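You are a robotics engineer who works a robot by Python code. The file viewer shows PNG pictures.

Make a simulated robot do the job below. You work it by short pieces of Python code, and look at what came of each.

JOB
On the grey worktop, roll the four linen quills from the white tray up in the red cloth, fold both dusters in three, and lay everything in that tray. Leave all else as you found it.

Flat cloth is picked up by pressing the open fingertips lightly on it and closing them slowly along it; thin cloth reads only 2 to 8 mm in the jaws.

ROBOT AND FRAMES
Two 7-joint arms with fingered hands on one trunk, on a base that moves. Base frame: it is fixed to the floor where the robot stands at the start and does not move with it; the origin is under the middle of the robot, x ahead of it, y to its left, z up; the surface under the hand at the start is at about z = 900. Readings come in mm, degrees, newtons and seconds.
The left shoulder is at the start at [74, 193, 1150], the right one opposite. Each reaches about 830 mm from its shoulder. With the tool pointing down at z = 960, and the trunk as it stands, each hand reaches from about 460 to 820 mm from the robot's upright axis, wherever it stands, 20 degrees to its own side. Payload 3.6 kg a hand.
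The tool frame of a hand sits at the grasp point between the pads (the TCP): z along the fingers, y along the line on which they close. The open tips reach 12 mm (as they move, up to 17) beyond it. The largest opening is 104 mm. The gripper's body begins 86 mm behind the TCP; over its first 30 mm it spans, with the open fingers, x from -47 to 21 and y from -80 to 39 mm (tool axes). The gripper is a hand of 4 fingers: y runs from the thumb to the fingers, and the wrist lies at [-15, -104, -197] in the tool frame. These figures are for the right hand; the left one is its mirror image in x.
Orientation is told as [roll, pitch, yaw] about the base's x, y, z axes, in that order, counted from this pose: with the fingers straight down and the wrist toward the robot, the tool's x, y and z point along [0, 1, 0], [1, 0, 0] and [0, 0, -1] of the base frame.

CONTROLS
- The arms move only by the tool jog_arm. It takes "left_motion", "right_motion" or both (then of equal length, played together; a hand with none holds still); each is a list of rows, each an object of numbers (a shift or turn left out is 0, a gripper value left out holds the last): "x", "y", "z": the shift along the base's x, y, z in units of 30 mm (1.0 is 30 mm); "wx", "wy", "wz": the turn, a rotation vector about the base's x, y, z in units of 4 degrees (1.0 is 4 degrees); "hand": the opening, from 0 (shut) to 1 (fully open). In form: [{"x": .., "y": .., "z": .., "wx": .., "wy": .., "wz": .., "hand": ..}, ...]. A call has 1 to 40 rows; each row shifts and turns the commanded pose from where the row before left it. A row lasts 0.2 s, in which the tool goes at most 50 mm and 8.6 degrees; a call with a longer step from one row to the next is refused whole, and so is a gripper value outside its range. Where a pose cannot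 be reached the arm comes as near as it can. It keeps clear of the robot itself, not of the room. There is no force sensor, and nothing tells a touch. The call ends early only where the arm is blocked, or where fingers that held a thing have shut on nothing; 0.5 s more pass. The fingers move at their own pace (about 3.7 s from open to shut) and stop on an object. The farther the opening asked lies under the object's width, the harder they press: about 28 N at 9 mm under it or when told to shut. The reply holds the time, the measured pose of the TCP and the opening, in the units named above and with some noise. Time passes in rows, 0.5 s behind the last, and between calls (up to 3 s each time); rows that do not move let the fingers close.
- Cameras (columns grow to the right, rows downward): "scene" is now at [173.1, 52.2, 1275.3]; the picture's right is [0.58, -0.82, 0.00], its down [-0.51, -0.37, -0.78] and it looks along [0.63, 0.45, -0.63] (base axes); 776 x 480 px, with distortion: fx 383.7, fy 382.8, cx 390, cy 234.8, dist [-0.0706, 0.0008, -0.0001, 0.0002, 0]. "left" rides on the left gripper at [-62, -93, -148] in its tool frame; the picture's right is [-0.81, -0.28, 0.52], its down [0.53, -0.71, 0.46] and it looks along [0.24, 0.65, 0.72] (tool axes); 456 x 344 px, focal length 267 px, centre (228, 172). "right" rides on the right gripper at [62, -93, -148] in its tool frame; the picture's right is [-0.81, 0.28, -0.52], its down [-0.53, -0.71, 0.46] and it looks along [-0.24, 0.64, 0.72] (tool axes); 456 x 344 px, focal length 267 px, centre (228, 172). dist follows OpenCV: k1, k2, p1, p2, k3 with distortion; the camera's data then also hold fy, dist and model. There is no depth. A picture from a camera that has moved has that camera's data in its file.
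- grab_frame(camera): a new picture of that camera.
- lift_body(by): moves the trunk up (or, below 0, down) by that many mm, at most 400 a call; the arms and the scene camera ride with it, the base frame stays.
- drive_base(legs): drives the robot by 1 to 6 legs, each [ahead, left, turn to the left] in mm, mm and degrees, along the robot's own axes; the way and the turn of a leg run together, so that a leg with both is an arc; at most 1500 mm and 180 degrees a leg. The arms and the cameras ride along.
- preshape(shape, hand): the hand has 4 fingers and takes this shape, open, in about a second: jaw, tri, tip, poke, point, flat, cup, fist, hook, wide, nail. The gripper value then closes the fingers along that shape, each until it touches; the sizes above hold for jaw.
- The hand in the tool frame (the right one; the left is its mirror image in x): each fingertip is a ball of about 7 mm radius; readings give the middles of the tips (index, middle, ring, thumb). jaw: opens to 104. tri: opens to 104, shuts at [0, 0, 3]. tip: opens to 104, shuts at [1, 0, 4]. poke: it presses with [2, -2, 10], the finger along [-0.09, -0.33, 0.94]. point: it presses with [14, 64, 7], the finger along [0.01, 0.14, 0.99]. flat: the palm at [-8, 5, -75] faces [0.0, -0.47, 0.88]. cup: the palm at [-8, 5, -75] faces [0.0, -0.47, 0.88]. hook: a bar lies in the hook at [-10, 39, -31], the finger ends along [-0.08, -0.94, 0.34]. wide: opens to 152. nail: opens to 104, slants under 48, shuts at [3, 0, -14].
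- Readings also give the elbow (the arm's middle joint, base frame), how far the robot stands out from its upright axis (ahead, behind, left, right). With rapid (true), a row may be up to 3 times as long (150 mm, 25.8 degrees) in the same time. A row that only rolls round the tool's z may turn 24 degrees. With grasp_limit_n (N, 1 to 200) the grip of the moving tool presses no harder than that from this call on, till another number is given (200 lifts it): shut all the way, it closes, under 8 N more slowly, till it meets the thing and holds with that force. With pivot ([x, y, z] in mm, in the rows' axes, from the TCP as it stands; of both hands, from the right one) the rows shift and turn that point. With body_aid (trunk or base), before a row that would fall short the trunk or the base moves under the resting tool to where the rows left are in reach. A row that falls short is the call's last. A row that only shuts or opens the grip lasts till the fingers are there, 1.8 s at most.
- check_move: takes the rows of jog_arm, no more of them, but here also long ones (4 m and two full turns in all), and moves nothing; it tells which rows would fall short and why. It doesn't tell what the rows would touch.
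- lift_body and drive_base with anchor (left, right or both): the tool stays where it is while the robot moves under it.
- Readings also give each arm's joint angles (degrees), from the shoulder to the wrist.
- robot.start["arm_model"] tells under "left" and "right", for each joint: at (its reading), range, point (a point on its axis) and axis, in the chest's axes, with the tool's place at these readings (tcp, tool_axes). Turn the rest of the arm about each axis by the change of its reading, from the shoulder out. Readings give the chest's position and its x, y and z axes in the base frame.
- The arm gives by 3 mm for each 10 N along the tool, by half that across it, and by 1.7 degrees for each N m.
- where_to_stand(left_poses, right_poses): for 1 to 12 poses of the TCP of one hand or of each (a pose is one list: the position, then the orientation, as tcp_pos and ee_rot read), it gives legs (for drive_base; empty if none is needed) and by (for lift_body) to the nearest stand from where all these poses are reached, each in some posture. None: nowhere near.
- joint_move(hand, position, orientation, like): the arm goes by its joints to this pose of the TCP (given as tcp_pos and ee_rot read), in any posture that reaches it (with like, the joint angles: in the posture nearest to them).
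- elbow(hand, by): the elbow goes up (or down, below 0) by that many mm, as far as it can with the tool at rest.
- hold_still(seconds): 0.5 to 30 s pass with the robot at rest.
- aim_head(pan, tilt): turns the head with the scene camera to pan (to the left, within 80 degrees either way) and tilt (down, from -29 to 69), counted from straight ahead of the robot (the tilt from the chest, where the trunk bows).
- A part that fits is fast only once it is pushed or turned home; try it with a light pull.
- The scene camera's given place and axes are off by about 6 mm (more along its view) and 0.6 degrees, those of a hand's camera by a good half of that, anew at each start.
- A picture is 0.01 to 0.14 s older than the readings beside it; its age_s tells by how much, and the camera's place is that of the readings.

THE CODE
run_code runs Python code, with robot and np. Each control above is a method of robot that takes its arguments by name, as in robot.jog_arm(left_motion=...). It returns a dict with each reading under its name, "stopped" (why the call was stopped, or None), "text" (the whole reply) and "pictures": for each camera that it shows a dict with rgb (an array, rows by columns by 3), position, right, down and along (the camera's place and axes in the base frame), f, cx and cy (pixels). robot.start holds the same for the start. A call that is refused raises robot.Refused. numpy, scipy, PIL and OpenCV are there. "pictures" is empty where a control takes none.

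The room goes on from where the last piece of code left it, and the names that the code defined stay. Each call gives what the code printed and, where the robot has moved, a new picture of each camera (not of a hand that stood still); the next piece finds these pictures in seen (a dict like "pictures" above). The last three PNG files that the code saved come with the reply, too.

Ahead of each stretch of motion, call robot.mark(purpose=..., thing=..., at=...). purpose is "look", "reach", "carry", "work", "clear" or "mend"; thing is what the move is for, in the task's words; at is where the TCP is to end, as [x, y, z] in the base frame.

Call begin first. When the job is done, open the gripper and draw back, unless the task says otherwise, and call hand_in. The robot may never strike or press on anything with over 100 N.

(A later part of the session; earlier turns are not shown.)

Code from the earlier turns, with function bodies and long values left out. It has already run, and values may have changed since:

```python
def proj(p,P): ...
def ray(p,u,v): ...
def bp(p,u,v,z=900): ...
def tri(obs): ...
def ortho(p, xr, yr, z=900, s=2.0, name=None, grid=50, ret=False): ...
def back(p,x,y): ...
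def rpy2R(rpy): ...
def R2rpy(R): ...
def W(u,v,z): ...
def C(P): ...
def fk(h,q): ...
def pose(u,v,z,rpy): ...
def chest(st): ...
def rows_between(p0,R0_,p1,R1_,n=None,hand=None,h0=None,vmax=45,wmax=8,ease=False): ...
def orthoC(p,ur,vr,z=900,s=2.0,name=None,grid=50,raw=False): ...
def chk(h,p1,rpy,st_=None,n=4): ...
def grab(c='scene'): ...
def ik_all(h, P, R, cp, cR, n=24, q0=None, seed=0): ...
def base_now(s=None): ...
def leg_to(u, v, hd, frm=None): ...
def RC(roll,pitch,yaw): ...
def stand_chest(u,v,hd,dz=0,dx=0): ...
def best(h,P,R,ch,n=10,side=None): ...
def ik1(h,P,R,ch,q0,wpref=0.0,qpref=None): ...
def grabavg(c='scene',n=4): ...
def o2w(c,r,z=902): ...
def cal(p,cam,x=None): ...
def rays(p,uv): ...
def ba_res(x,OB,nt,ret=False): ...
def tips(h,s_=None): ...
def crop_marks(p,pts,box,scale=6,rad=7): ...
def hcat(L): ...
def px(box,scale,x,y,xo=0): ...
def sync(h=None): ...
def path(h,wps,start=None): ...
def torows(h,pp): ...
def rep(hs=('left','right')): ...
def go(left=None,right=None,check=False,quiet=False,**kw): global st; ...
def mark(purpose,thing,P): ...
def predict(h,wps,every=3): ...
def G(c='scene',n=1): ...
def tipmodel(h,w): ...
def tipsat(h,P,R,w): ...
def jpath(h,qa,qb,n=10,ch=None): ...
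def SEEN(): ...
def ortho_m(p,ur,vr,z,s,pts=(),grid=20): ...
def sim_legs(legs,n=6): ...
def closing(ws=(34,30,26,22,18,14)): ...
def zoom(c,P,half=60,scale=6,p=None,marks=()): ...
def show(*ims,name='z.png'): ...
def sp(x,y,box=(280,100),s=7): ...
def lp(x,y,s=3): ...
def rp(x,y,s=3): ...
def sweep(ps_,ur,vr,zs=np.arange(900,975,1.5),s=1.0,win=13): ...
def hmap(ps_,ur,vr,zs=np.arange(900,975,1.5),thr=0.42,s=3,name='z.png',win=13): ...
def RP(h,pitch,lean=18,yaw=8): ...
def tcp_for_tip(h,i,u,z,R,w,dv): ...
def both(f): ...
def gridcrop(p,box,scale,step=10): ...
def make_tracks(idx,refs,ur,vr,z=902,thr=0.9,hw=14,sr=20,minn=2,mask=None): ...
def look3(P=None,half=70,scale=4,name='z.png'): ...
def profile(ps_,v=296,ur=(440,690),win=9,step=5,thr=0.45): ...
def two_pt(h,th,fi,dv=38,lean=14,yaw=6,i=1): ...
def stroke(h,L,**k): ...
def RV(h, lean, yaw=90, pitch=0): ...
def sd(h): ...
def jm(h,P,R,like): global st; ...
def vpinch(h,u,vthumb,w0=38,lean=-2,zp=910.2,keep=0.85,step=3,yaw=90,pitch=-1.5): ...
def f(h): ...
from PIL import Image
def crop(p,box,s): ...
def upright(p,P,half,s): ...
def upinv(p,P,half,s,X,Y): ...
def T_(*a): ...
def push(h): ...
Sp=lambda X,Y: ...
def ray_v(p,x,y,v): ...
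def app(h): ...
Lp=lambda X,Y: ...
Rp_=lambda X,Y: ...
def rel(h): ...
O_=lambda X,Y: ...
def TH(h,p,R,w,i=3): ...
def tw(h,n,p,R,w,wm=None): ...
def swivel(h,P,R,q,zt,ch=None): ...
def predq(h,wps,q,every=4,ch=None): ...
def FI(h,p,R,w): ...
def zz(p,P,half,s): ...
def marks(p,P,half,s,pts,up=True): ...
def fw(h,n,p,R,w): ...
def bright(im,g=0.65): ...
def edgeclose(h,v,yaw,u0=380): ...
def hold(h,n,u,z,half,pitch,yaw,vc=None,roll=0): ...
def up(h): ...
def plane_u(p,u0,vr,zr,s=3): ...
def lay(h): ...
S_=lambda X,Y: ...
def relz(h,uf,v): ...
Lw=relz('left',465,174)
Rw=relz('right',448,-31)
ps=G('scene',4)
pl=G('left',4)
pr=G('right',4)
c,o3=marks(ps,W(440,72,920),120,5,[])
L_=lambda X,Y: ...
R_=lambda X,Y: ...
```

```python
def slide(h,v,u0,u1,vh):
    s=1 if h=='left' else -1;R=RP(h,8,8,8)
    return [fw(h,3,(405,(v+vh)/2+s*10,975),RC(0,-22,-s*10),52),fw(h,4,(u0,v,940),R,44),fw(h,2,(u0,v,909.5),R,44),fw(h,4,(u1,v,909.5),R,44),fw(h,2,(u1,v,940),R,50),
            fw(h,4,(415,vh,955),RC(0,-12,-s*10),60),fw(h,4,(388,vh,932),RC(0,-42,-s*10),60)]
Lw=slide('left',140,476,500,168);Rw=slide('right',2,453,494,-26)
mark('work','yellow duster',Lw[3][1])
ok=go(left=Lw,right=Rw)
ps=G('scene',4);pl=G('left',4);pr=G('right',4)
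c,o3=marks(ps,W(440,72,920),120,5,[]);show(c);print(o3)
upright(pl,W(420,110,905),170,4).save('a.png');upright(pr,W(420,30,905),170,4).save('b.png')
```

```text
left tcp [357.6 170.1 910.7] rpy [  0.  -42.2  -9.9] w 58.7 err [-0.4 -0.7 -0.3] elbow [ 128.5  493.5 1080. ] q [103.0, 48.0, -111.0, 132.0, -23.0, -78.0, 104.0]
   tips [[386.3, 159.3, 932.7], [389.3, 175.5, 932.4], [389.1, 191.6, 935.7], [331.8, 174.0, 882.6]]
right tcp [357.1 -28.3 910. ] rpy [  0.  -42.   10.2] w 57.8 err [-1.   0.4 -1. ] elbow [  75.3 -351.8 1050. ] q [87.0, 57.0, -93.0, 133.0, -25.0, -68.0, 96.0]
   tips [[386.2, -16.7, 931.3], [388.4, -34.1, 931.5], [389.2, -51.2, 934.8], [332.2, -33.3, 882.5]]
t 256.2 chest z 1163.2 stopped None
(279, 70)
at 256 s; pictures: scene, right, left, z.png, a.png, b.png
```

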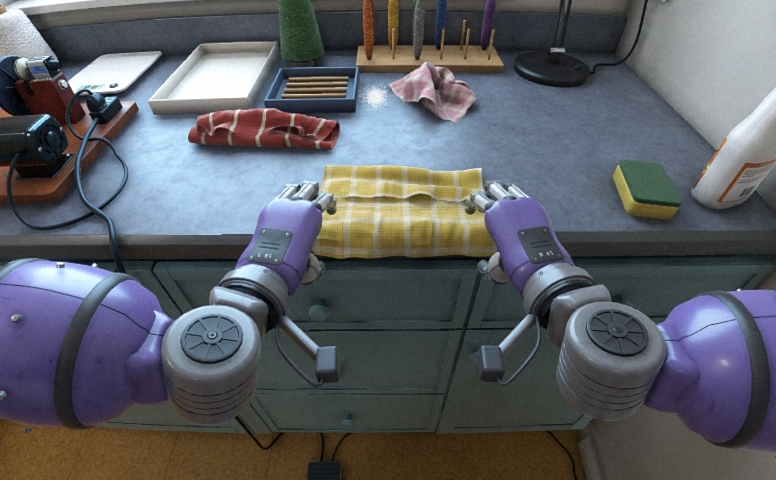

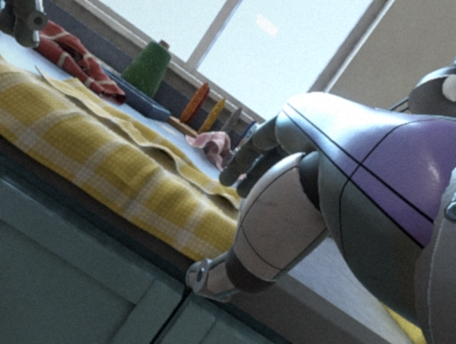

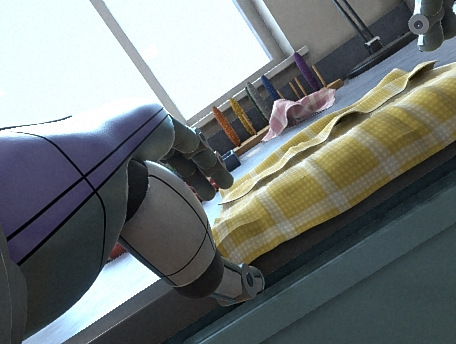

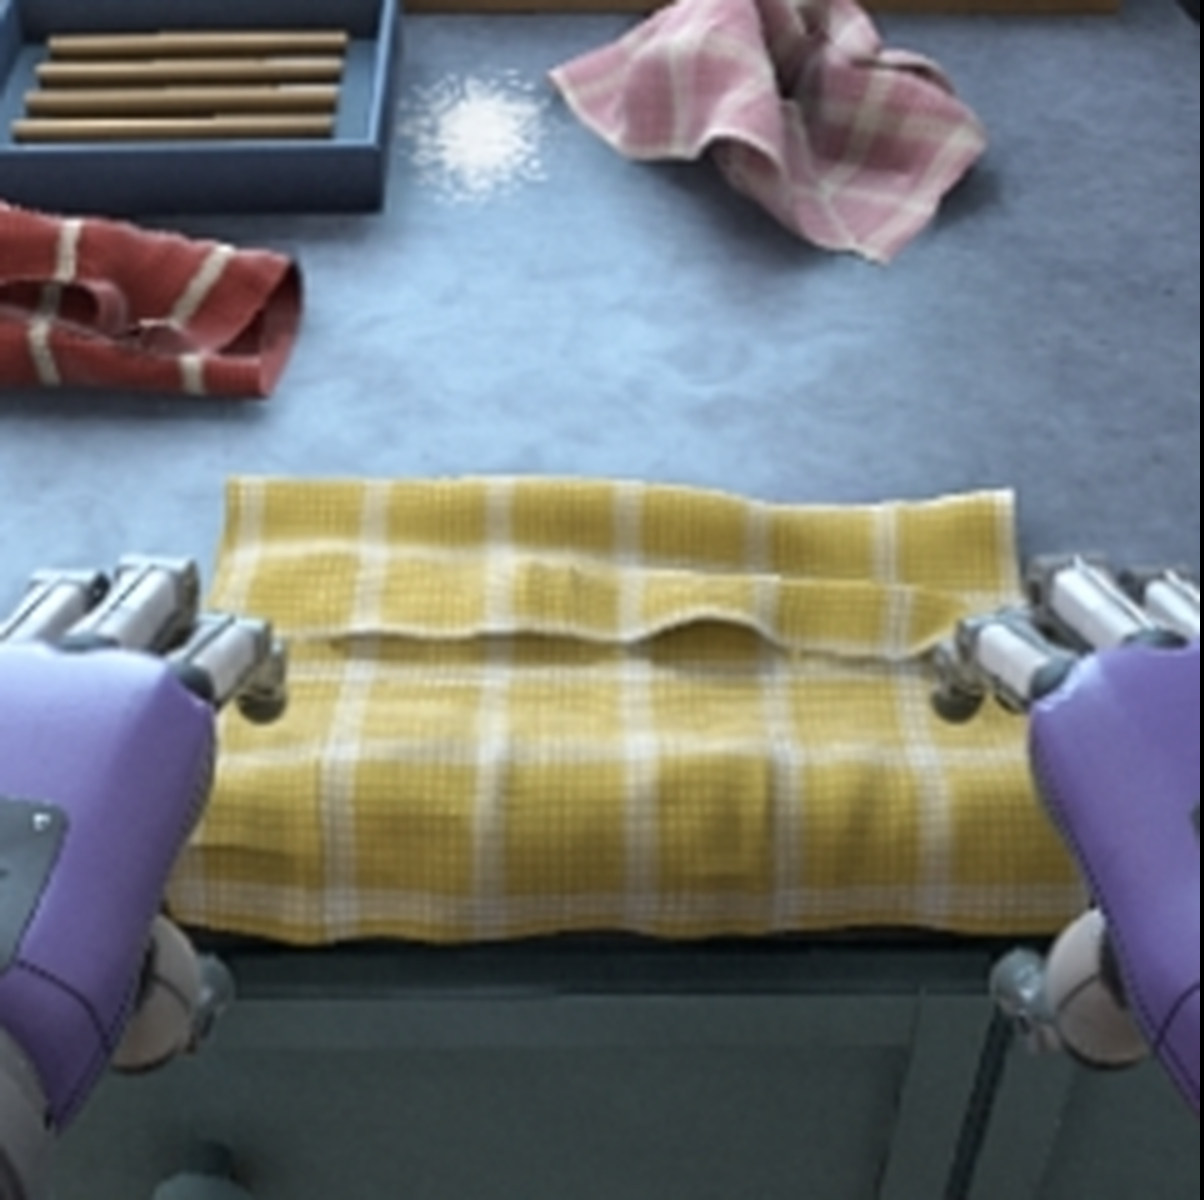

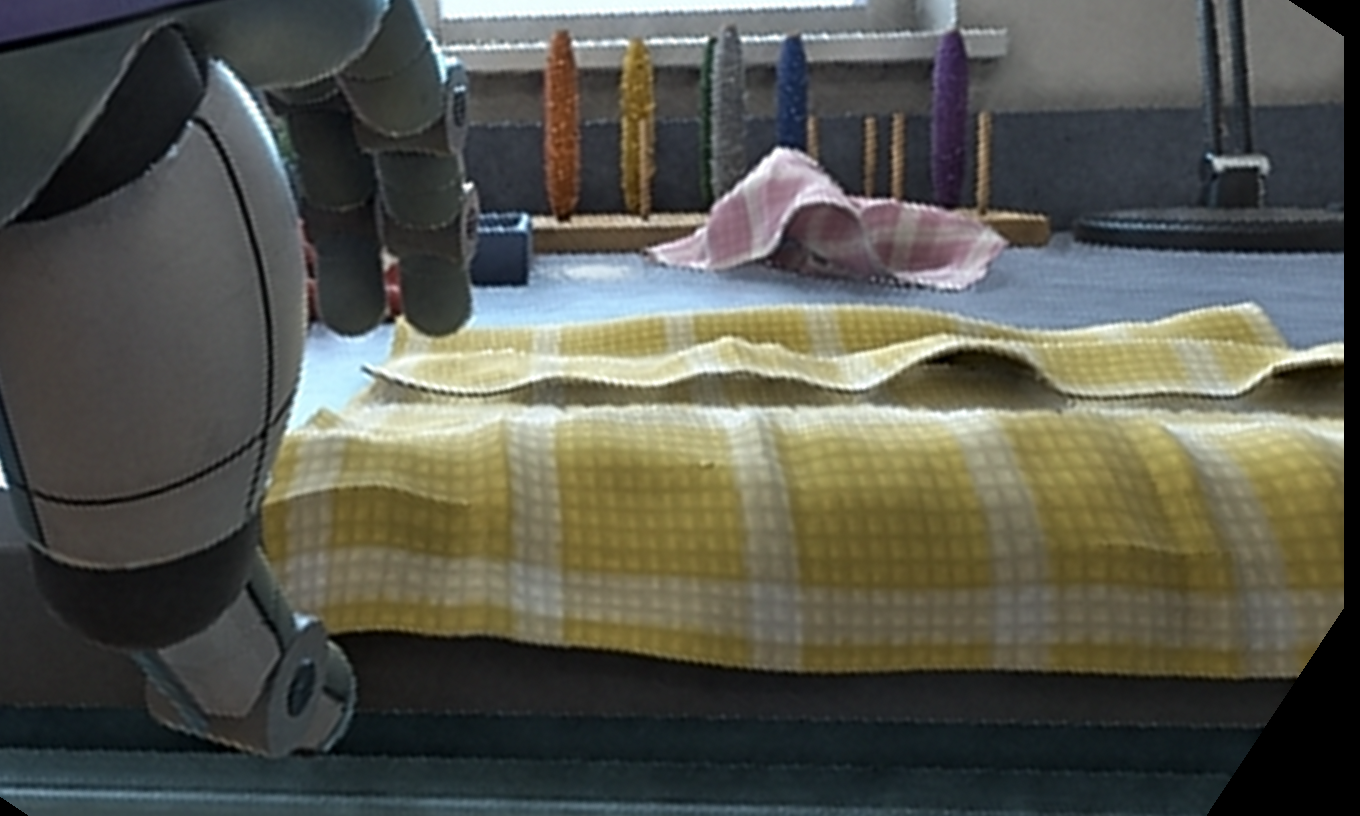

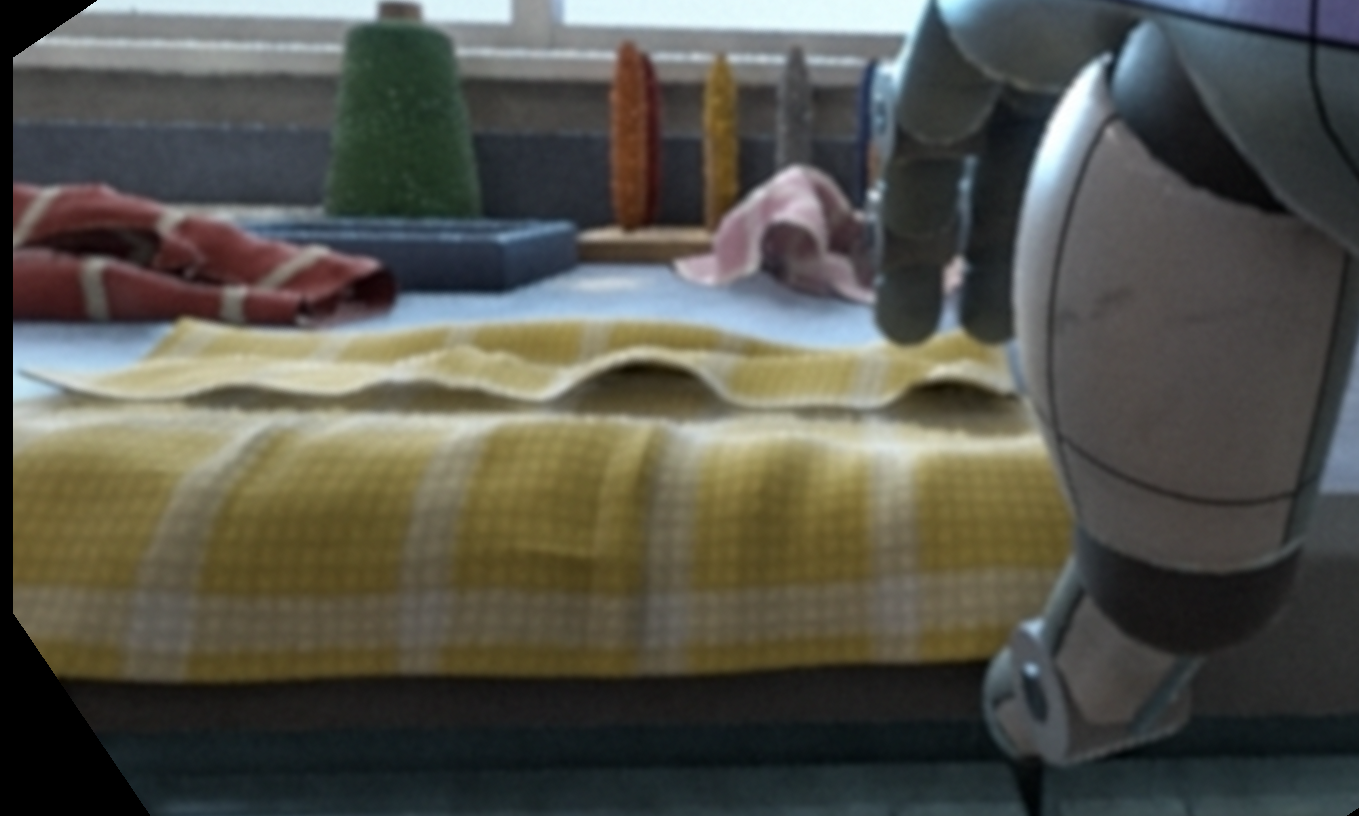

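```python
S_=lambda X,Y:(ps,279+X/5-0.5,70+Y/5-0.5)
print('e M',T_(L_(1020,668),R_(425,673),S_(640,938)))
print('e L1',T_(L_(540,641),S_(343,940)),'e L2',T_(L_(775,670),R_(157,680),S_(490,942)))
print('e R1',T_(R_(897,660),S_(935,935)),'e R2',T_(L_(1268,676),R_(665,673),S_(790,932)))
print('s6 M',T_(L_(1020,620),R_(430,620),S_(640,905)),'s6 L1',T_(L_(537,580),S_(343,900)),'s6 R1',T_(R_(897,605),S_(935,897)))
print('s5 M',T_(L_(980,420),R_(462,425),S_(640,748)),'s5 L1',T_(L_(535,420),S_(343,748)),'s5 R1',T_(R_(890,440),S_(925,757)))
for nm,q,z in (('fold L',(245,478),912),('fold M',(628,483),915),('fold R',(1000,492),915),('edge L1',(360,637),908),('edge M',(632,642),908),('edge R1',(897,657),908),('s4 L1',(350,678),904),('s4 M',(637,675),904),('s4 R1',(910,678),904)):
    print(nm,np.round(C(bp(ps,*S_(*q)[1:],z)),0))
```

```text
e M (array([356.2,  63.6, 875.8]), array([[ 2.2,  1.5],
       [ 0.3, -1.5],
       [ 0.1, -0.5]]))
e L1 (array([347.5, 140.9, 885. ]), array([[ 0.2, -0.1],
       [-0.1, -0. ]])) e L2 (array([353.7, 103.2, 876.5]), array([[ 1.2,  1.4],
       [ 1.2, -1.3],
       [-0. , -0.1]]))
e R1 (array([354.3, -14. , 876.9]), array([[ 0.2,  0.1],
       [-0.1,  0. ]])) e R2 (array([358.1,  24.4, 874.5]), array([[ 1.9,  0.9],
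       [ 1.5, -0.9],
       [-0.5, -0.1]]))
s6 M (array([359.7,  63.3, 883.3]), array([[-0.1,  1.1],
       [ 1. , -1.1],
       [ 0.3,  0.3]])) s6 L1 (array([355.3, 141.1, 891.7]), array([[ 0.5, -0.2],
       [-0.3, -0. ]])) s6 R1 (array([362.2, -14.3, 883.2]), array([[ 0.1,  0. ],
       [-0. ,  0. ]]))
s5 M (array([385.1,  63.3, 911.7]), array([[-4.2,  1.6],
       [ 4.9, -0.4],
       [ 0.2,  2.7]])) s5 L1 (array([393.5, 141.9, 909.3]), array([[ 0., -0.],
       [-0., -0.]])) s5 R1 (array([393.7, -14. , 904.5]), array([[-0.8, -0.3],
       [ 0.5, -0.1]]))
fold L [511. 180. 912.]
fold M [502.  63. 915.]
fold R [497. -49. 915.]
edge L1 [440. 140. 908.]
edge M [437.  64. 908.]
edge R1 [430. -10. 908.]
s4 L1 [427. 143. 904.]
s4 M [428.  63. 904.]
s4 R1 [426. -14. 904.]
at 256 s; pictures: none, as the robot has not moved
```

```python
def under(h,v):
    s=1 if h=='left' else -1
    return [fw(h,3,(384,v,921),RC(0,-52,-s*8),60),fw(h,4,(381,v,906.8),RC(0,-60,-s*6),41)]
Lw=under('left',165);Rw=under('right',-35)
for h,w_ in (('left',Lw),('right',Rw)): predict(h,w_,6)
mark('reach','yellow duster corners',Lw[-1][1])
ok=go(left=Lw,right=Rw)
ps=G('scene',4);pl=G('left',4);pr=G('right',4)
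c,o3=marks(ps,W(440,72,920),120,5,[]);show(c);print(o3)
Image.fromarray(bright(upright(pl,W(370,110,890),170,4))).save('a.png');Image.fromarray(bright(upright(pr,W(370,30,890),170,4))).save('b.png')
```

```text
0 [358.  168.8 904.7] [101.0, 47.0, -112.0, 130.0, -29.0, -80.0, 106.0] 0.0 elb [ 129.2  489.3 1068.6] wr [149.5 218.2 969.1]
6 [363.2 164.3 886. ] [85.0, 42.0, -106.0, 119.0, -53.0, -85.0, 110.0] 0.0 elb [ 114.1  468.2 1005.4] wr [142.9 202.5 894.2]
end [85.0, 42.0, -106.0, 119.0, -53.0, -85.0, 110.0] [ 114.1  468.2 1005.4] [142.9 202.5 894.2]
0 [358.  -32.3 904.7] [85.0, 57.0, -94.0, 131.0, -32.0, -68.0, 99.0] 0.0 elb [  70.9 -350.8 1041.6] wr [149.6 -81.8 969. ]
6 [363.2 -34.3 886. ] [76.0, 51.0, -96.0, 121.0, -58.0, -75.0, 111.0] 0.0 elb [  67.9 -330.6 1002. ] wr [143.  -72.6 894.1]
end [76.0, 51.0, -96.0, 121.0, -58.0, -75.0, 111.0] [  67.9 -330.6 1002. ] [143.  -72.6 894.1]
left tcp [362.3 164.1 885.9] rpy [  0.6 -59.9  -6.7] w 41.2 err [-0.9 -0.2 -0.1] elbow [ 132.4  461.2 1024. ] q [92.0, 40.0, -114.0, 119.0, -50.0, -89.0, 113.0]
   tips [[378.8, 156.0, 907.2], [380.9, 173.0, 907.5], [378.8, 189.1, 909.4], [351.1, 165.4, 860.1]]
right tcp [361.2 -34.3 885.7] rpy [  0.2 -60.1   5.8] w 40.6 err [-2.  -0.  -0.3] elbow [  68.1 -331.1 1002. ] q [76.0, 51.0, -97.0, 121.0, -58.0, -76.0, 111.0]
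   tips [[378.5, -26.5, 906.9], [380.0, -42.8, 907.4], [378.1, -60.6, 909.7], [349.6, -36.3, 861.7]]
t 258.0 chest z 1162.8 stopped None
(279, 69)
at 258 s; pictures: scene, right, left, z.png, a.png, b.png
```

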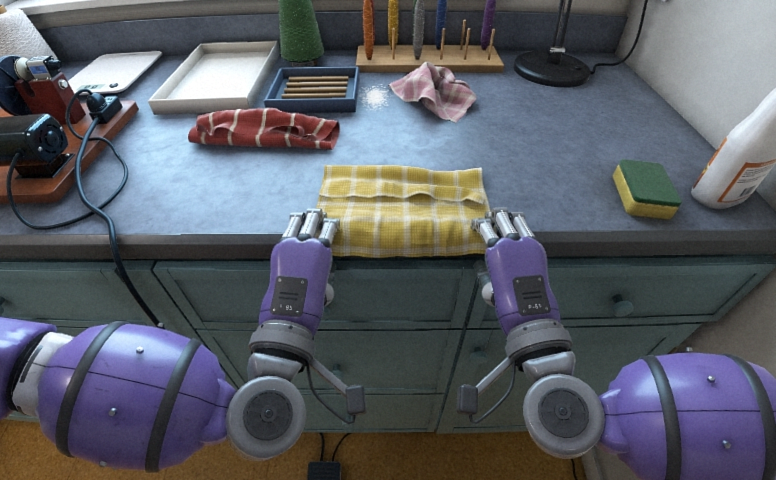

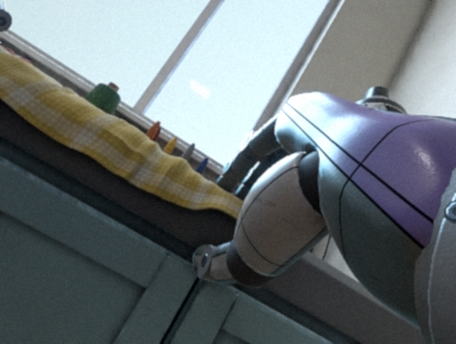

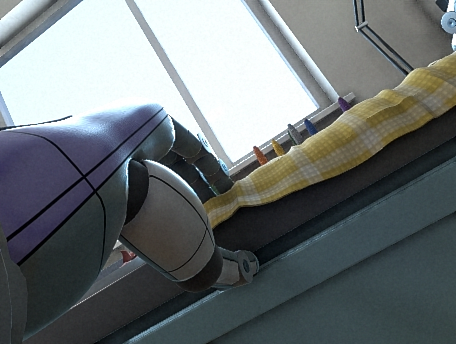

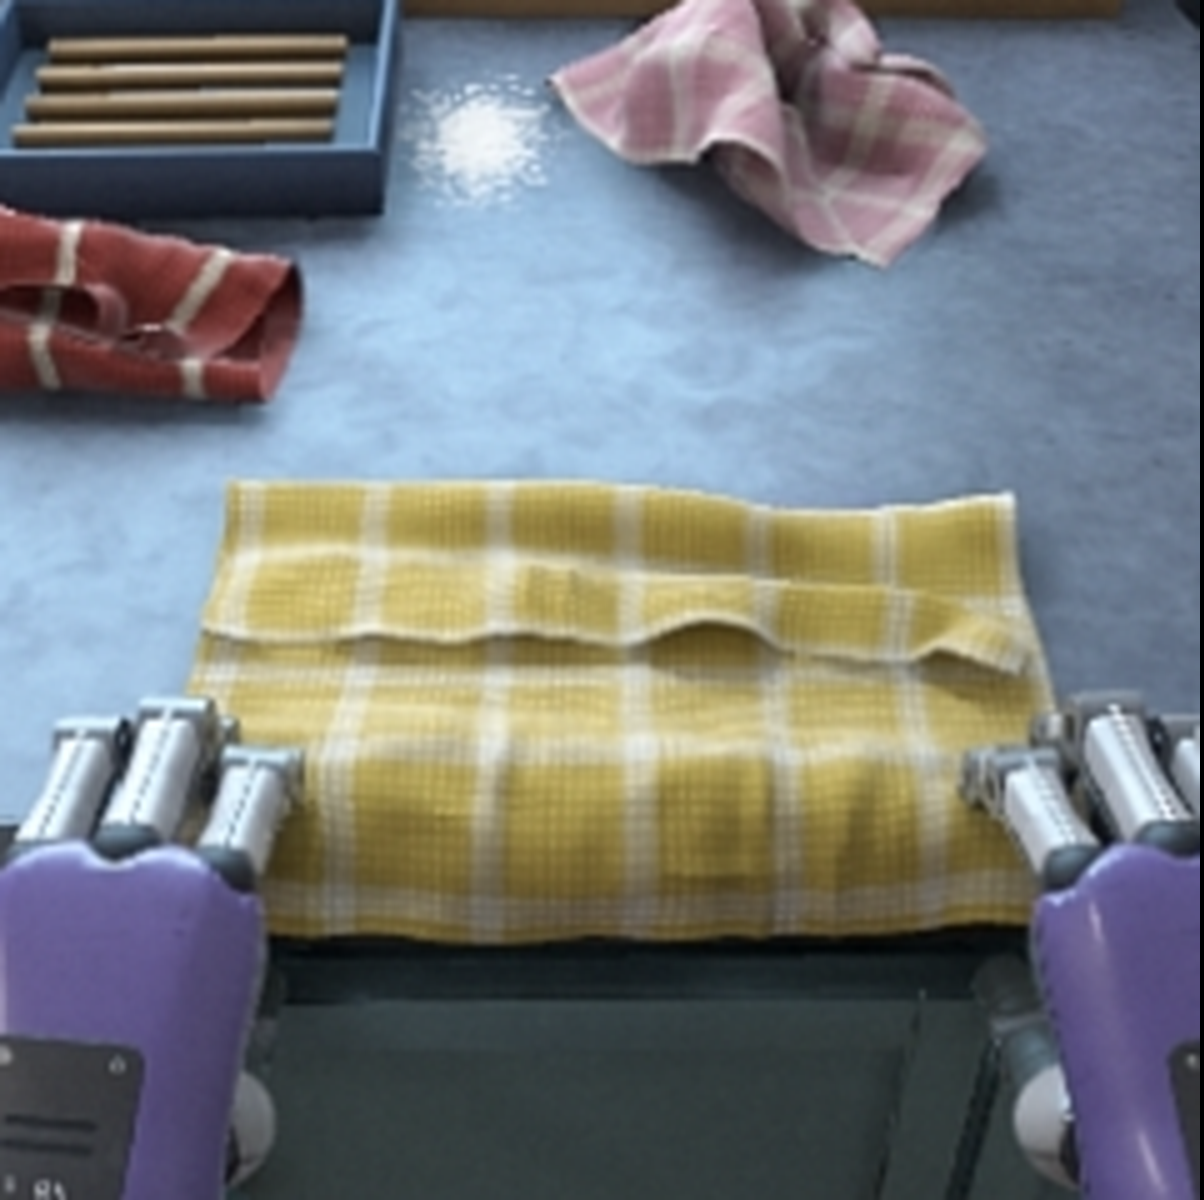

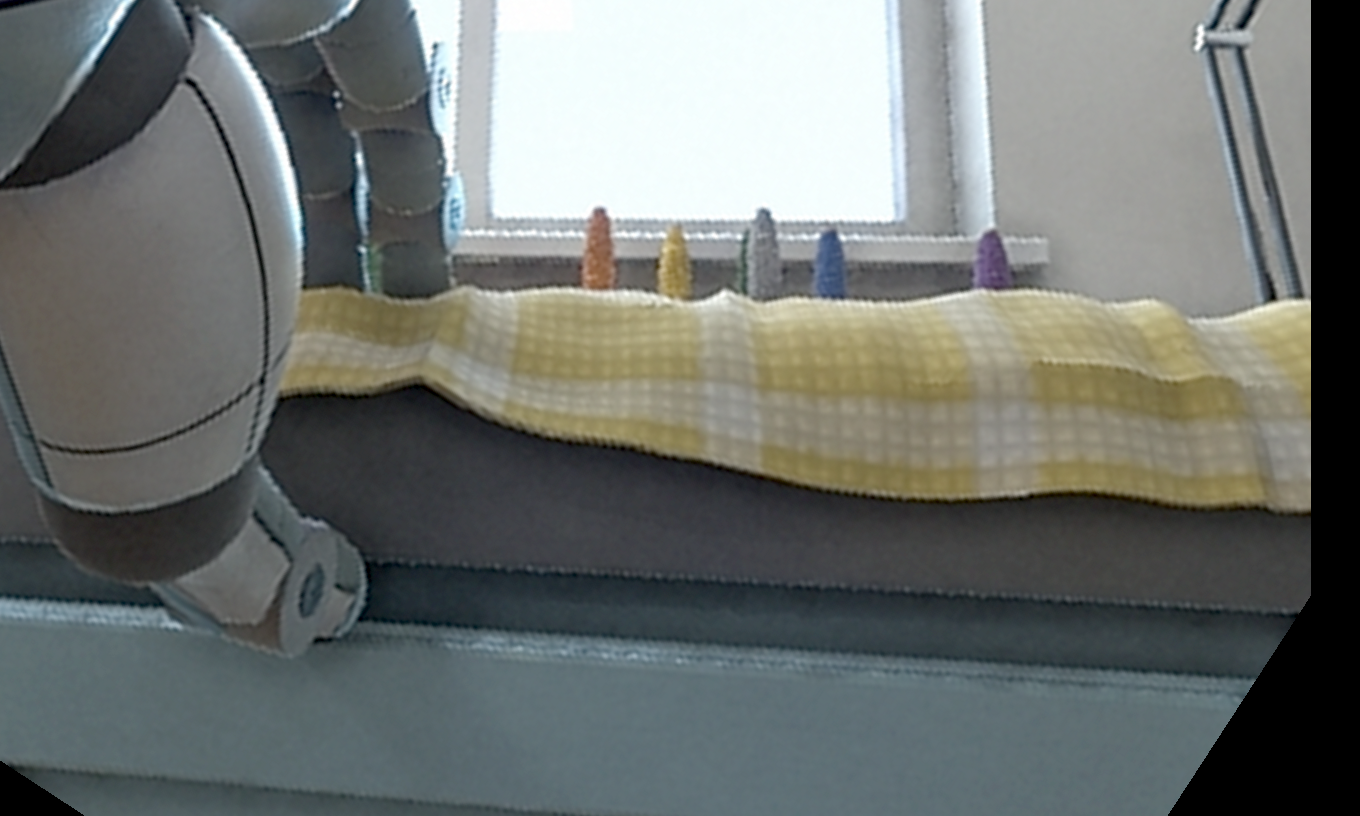

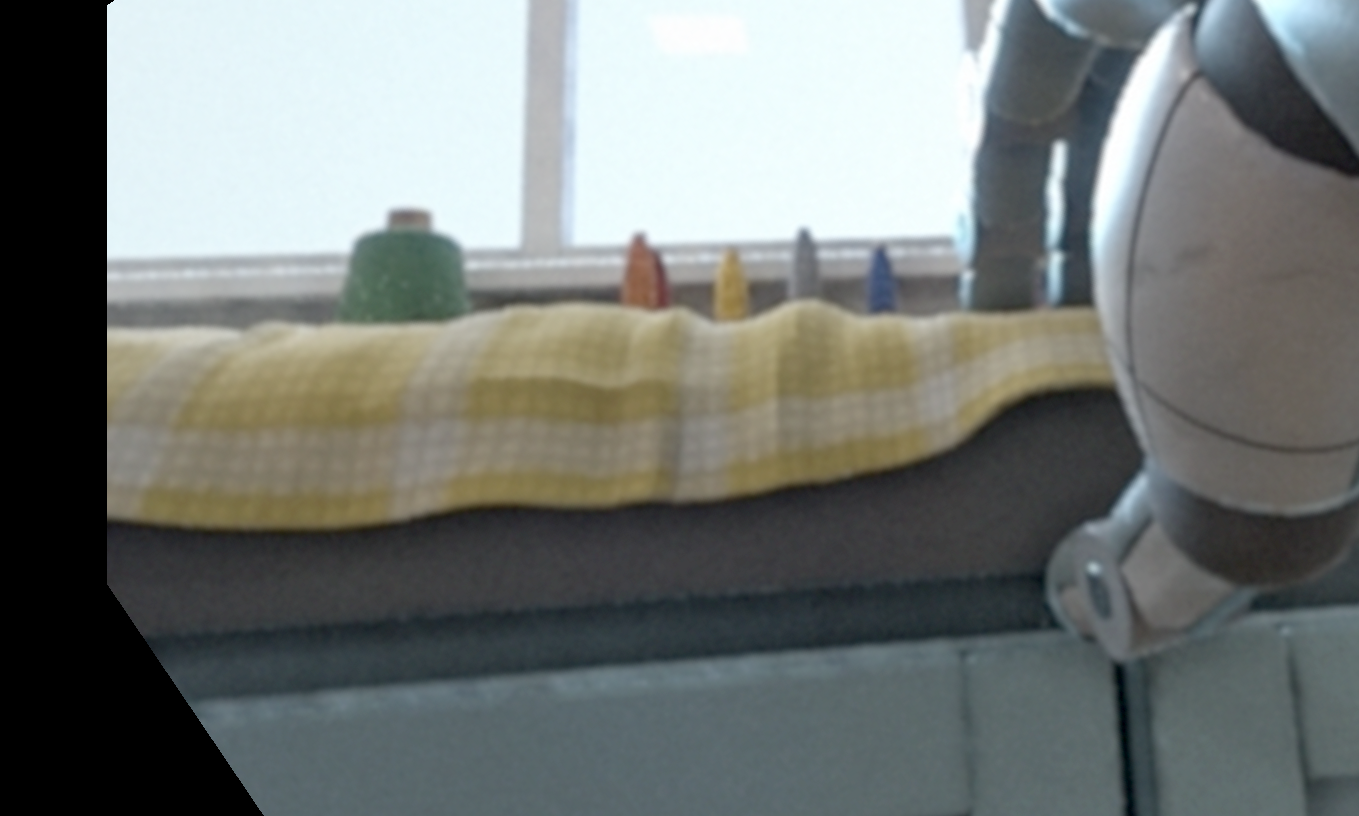

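```python
L_=lambda X,Y:(pl,*upinv(pl,W(370,110,890),170,4,X-2,Y-2))
R_=lambda X,Y:(pr,*upinv(pr,W(370,30,890),170,4,X-2,Y-2))
S_=lambda X,Y:(ps,279+X/5-0.5,69+Y/5-0.5)
def ray_u(p,x,y,u):
    o=C(p['position']);q=C(bp(p,x,y,o[2]-50));t=(u-o[0])/(q[0]-o[0]);return np.round(o+t*(q-o),1)
for u in (355,360,365,370): print(u,ray_u(*L_(800,587),u),ray_u(*R_(600,603),u),ray_u(*S_(30,945),u),'chamfer low',ray_u(*S_(20,878),u))
print('L1',T_(L_(470,410),S_(340,935)),'R1',T_(R_(940,452),S_(935,928)))
```

```text
355 [355.   94.1 864.4] [355.   39.7 861.4] [355.  225.3 876.6] chamfer low [355.  223.1 902.7]
360 [360.   93.3 863.9] [360.   40.7 860.9] [360.  227.4 870.8] chamfer low [360.  225.2 897.3]
365 [365.   92.4 863.3] [365.   41.7 860.5] [365.  229.5 864.9] chamfer low [365.  227.2 891.8]
370 [370.   91.6 862.8] [370.   42.7 860. ] [370.  231.6 859. ] chamfer low [370.  229.3 886.3]
L1 (array([347.7, 142.1, 888. ]), array([[ 0.9, -0.5],
       [-0.5,  0. ]])) R1 (array([354.8, -12.4, 880.6]), array([[ 1.5,  0.6],
       [-0.8,  0. ]]))
at 258 s; pictures: none, as the robot has not moved
```

```python
def pinch2(h,v):
    s=1 if h=='left' else -1
    return [fw(h,3,(380,v,907),RC(0,-55,-s*6),24),fw(h,2,(373,v,912),RC(0,-54,-s*6),14),fw(h,2,(366,v,916),RC(0,-52,-s*6),3),fw(h,1,(364,v,918),RC(0,-52,-s*6),0),(2,None,None,0),
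            fw(h,3,(385,v,945),RC(0,-32,-s*8),0)]
Lw=pinch2('left',165);Rw=pinch2('right',-35)
mark('work','yellow duster',Lw[-1][1])
ok=go(left=Lw,right=Rw)
ps=G('scene',4);pl=G('left',4);pr=G('right',4)
Image.fromarray(bright(upright(pl,W(400,110,925),170,4))).save('a.png');Image.fromarray(bright(upright(pr,W(400,30,925),170,4))).save('b.png')
```

```text
left tcp [375.8 162.7 944.2] rpy [ -0.1 -32.   -8.2] w 0.0 err [-0.8 -1.  -0.5] elbow [ 144.5  486.4 1112. ] q [111.0, 46.0, -102.0, 131.0, 3.0, -76.0, 95.0]
   tips [[378.4, 152.0, 941.7], [379.7, 175.5, 940.5], [380.0, 189.7, 944.2], [371.4, 162.2, 938.4]]
right tcp [375.5 -33.8 944.2] rpy [  0.1 -32.    8. ] w 0.0 err [-1.2 -0.1 -0.5] elbow [  94.1 -349.4 1080. ] q [97.0, 56.0, -87.0, 133.0, 2.0, -69.0, 85.0]
   tips [[380.5, -27.6, 942.3], [381.5, -44.0, 942.9], [379.6, -61.5, 942.7], [369.9, -34.6, 936.8]]
t 261.1 chest z 1162.8 stopped None
at 261 s; pictures: scene, right, left, a.png, b.png
```

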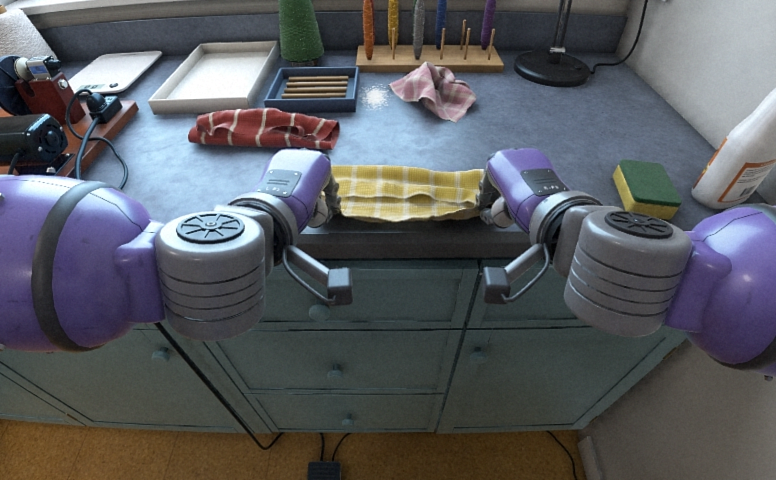

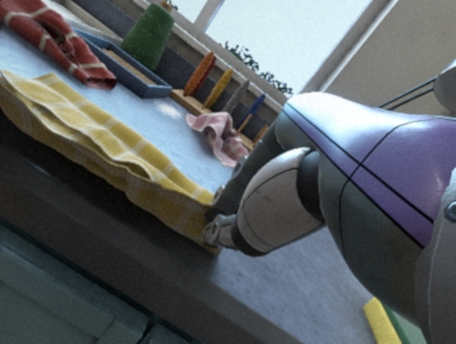

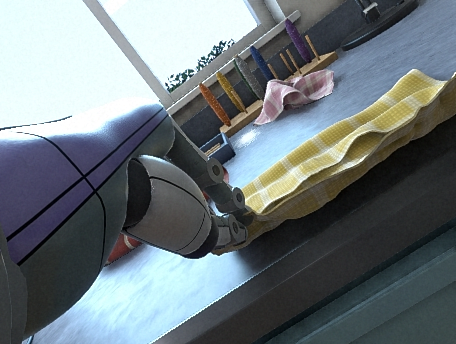

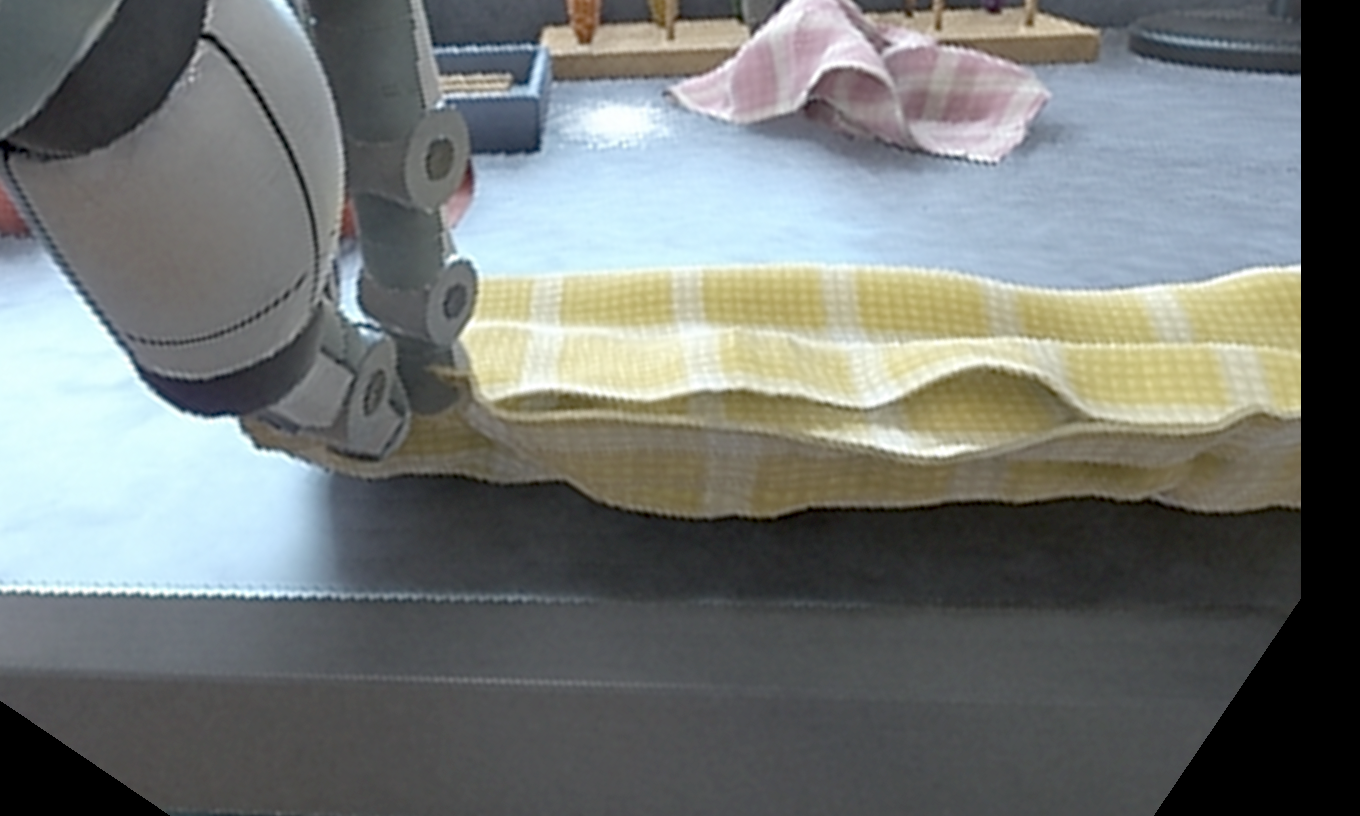

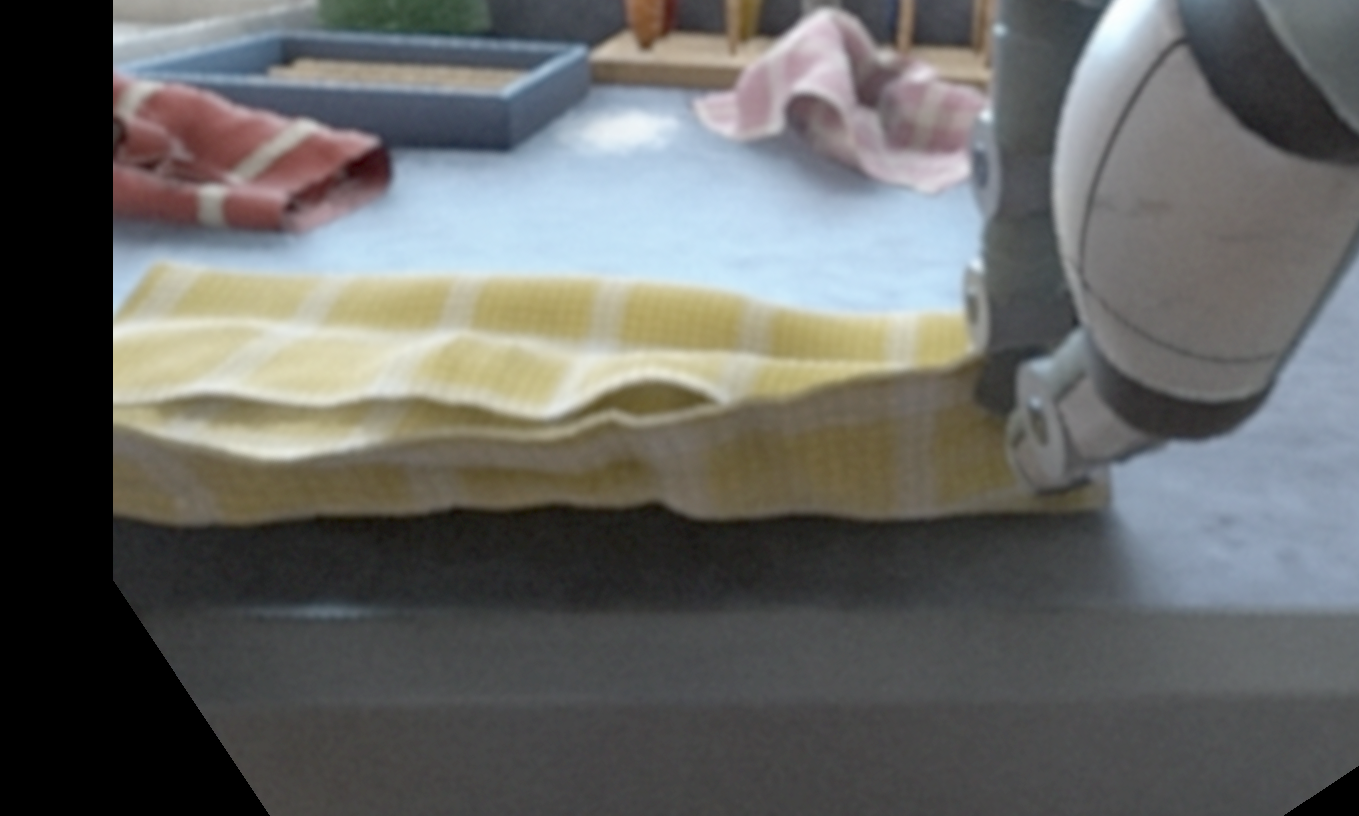

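```python
def fold2(h,v):
    s=1 if h=='left' else -1
    return [fw(h,3,(415,v+s*2,960),RC(0,-10,-s*8),0),fw(h,3,(452,v+s*3,955),RC(0,8,-s*8),0),fw(h,2,(476,v+s*3,938),RC(0,17,-s*8),0),fw(h,2,(488,v+s*3,922),RC(0,22,-s*8),0)]
Lw=fold2('left',165);Rw=fold2('right',-35)
for h,w_ in (('left',Lw),('right',Rw)): predict(h,w_,6)
mark('work','yellow duster',Lw[-1][1])
ok=go(left=Lw,right=Rw)
ps=G('scene',4);pl=G('left',4);pr=G('right',4)
c,o3=marks(ps,W(460,72,920),110,5,[]);show(c);print(o3)
upright(pl,W(470,90,915),150,4).save('a.png');upright(pr,W(470,50,915),150,4).save('b.png')
```

```text
0 [386.  164.4 953.6] [116.0, 46.0, -99.0, 128.0, 18.0, -73.0, 90.0] 0.0 elb [ 149.8  483.1 1133. ] wr [ 212.6  203.9 1089.3]
6 [458.8 166.4 953.4] [122.0, 28.0, -92.0, 79.0, 75.0, -73.0, 47.0] 0.0 elb [ 201.8  398.3 1167. ] wr [ 402.2  189.4 1168.6]
end [119.0, 17.0, -91.0, 55.0, 83.0, -77.0, 32.0] [ 219.2  341.7 1152.9] [ 462.1  184.2 1150.3]
0 [386.  -34.4 953.6] [103.0, 55.0, -85.0, 130.0, 18.0, -69.0, 79.0] 0.0 elb [ 107.3 -343.6 1097.9] wr [ 212.5  -74.  1089.1]
6 [458.8 -36.4 953.4] [115.0, 33.0, -81.0, 82.0, 70.0, -77.0, 41.0] 0.0 elb [ 188.  -252.1 1139.1] wr [ 402.1  -59.5 1168.5]
end [115.0, 22.0, -81.0, 58.0, 76.0, -81.0, 28.0] [ 210.7 -197.1 1134.6] [ 462.   -54.2 1150.3]
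left tcp [482.1 165.4 927.4] rpy [-0.2 21.8 -8.2] w 0.0 err [-0.6 -0.8 -0.9] elbow [ 218.4  342.6 1157. ] q [120.0, 17.0, -93.0, 56.0, 85.0, -75.0, 32.0]
   tips [[481.0, 155.3, 922.7], [482.2, 178.9, 923.6], [486.1, 192.4, 927.1], [476.3, 166.2, 927.2]]
right tcp [481.6 -35.9 927.6] rpy [-0.1 21.9  8. ] w 0.0 err [-1.1  0.4 -0.7] elbow [ 210.9 -198.9 1139. ] q [116.0, 23.0, -84.0, 59.0, 78.0, -79.0, 28.0]
   tips [[482.8, -30.2, 921.7], [484.8, -46.5, 923.2], [484.5, -63.7, 926.7], [471.7, -37.9, 927.1]]
t 263.8 chest z 1162.6 stopped None
(288, 70)
at 264 s; pictures: scene, right, left, z.png, a.png, b.png
```

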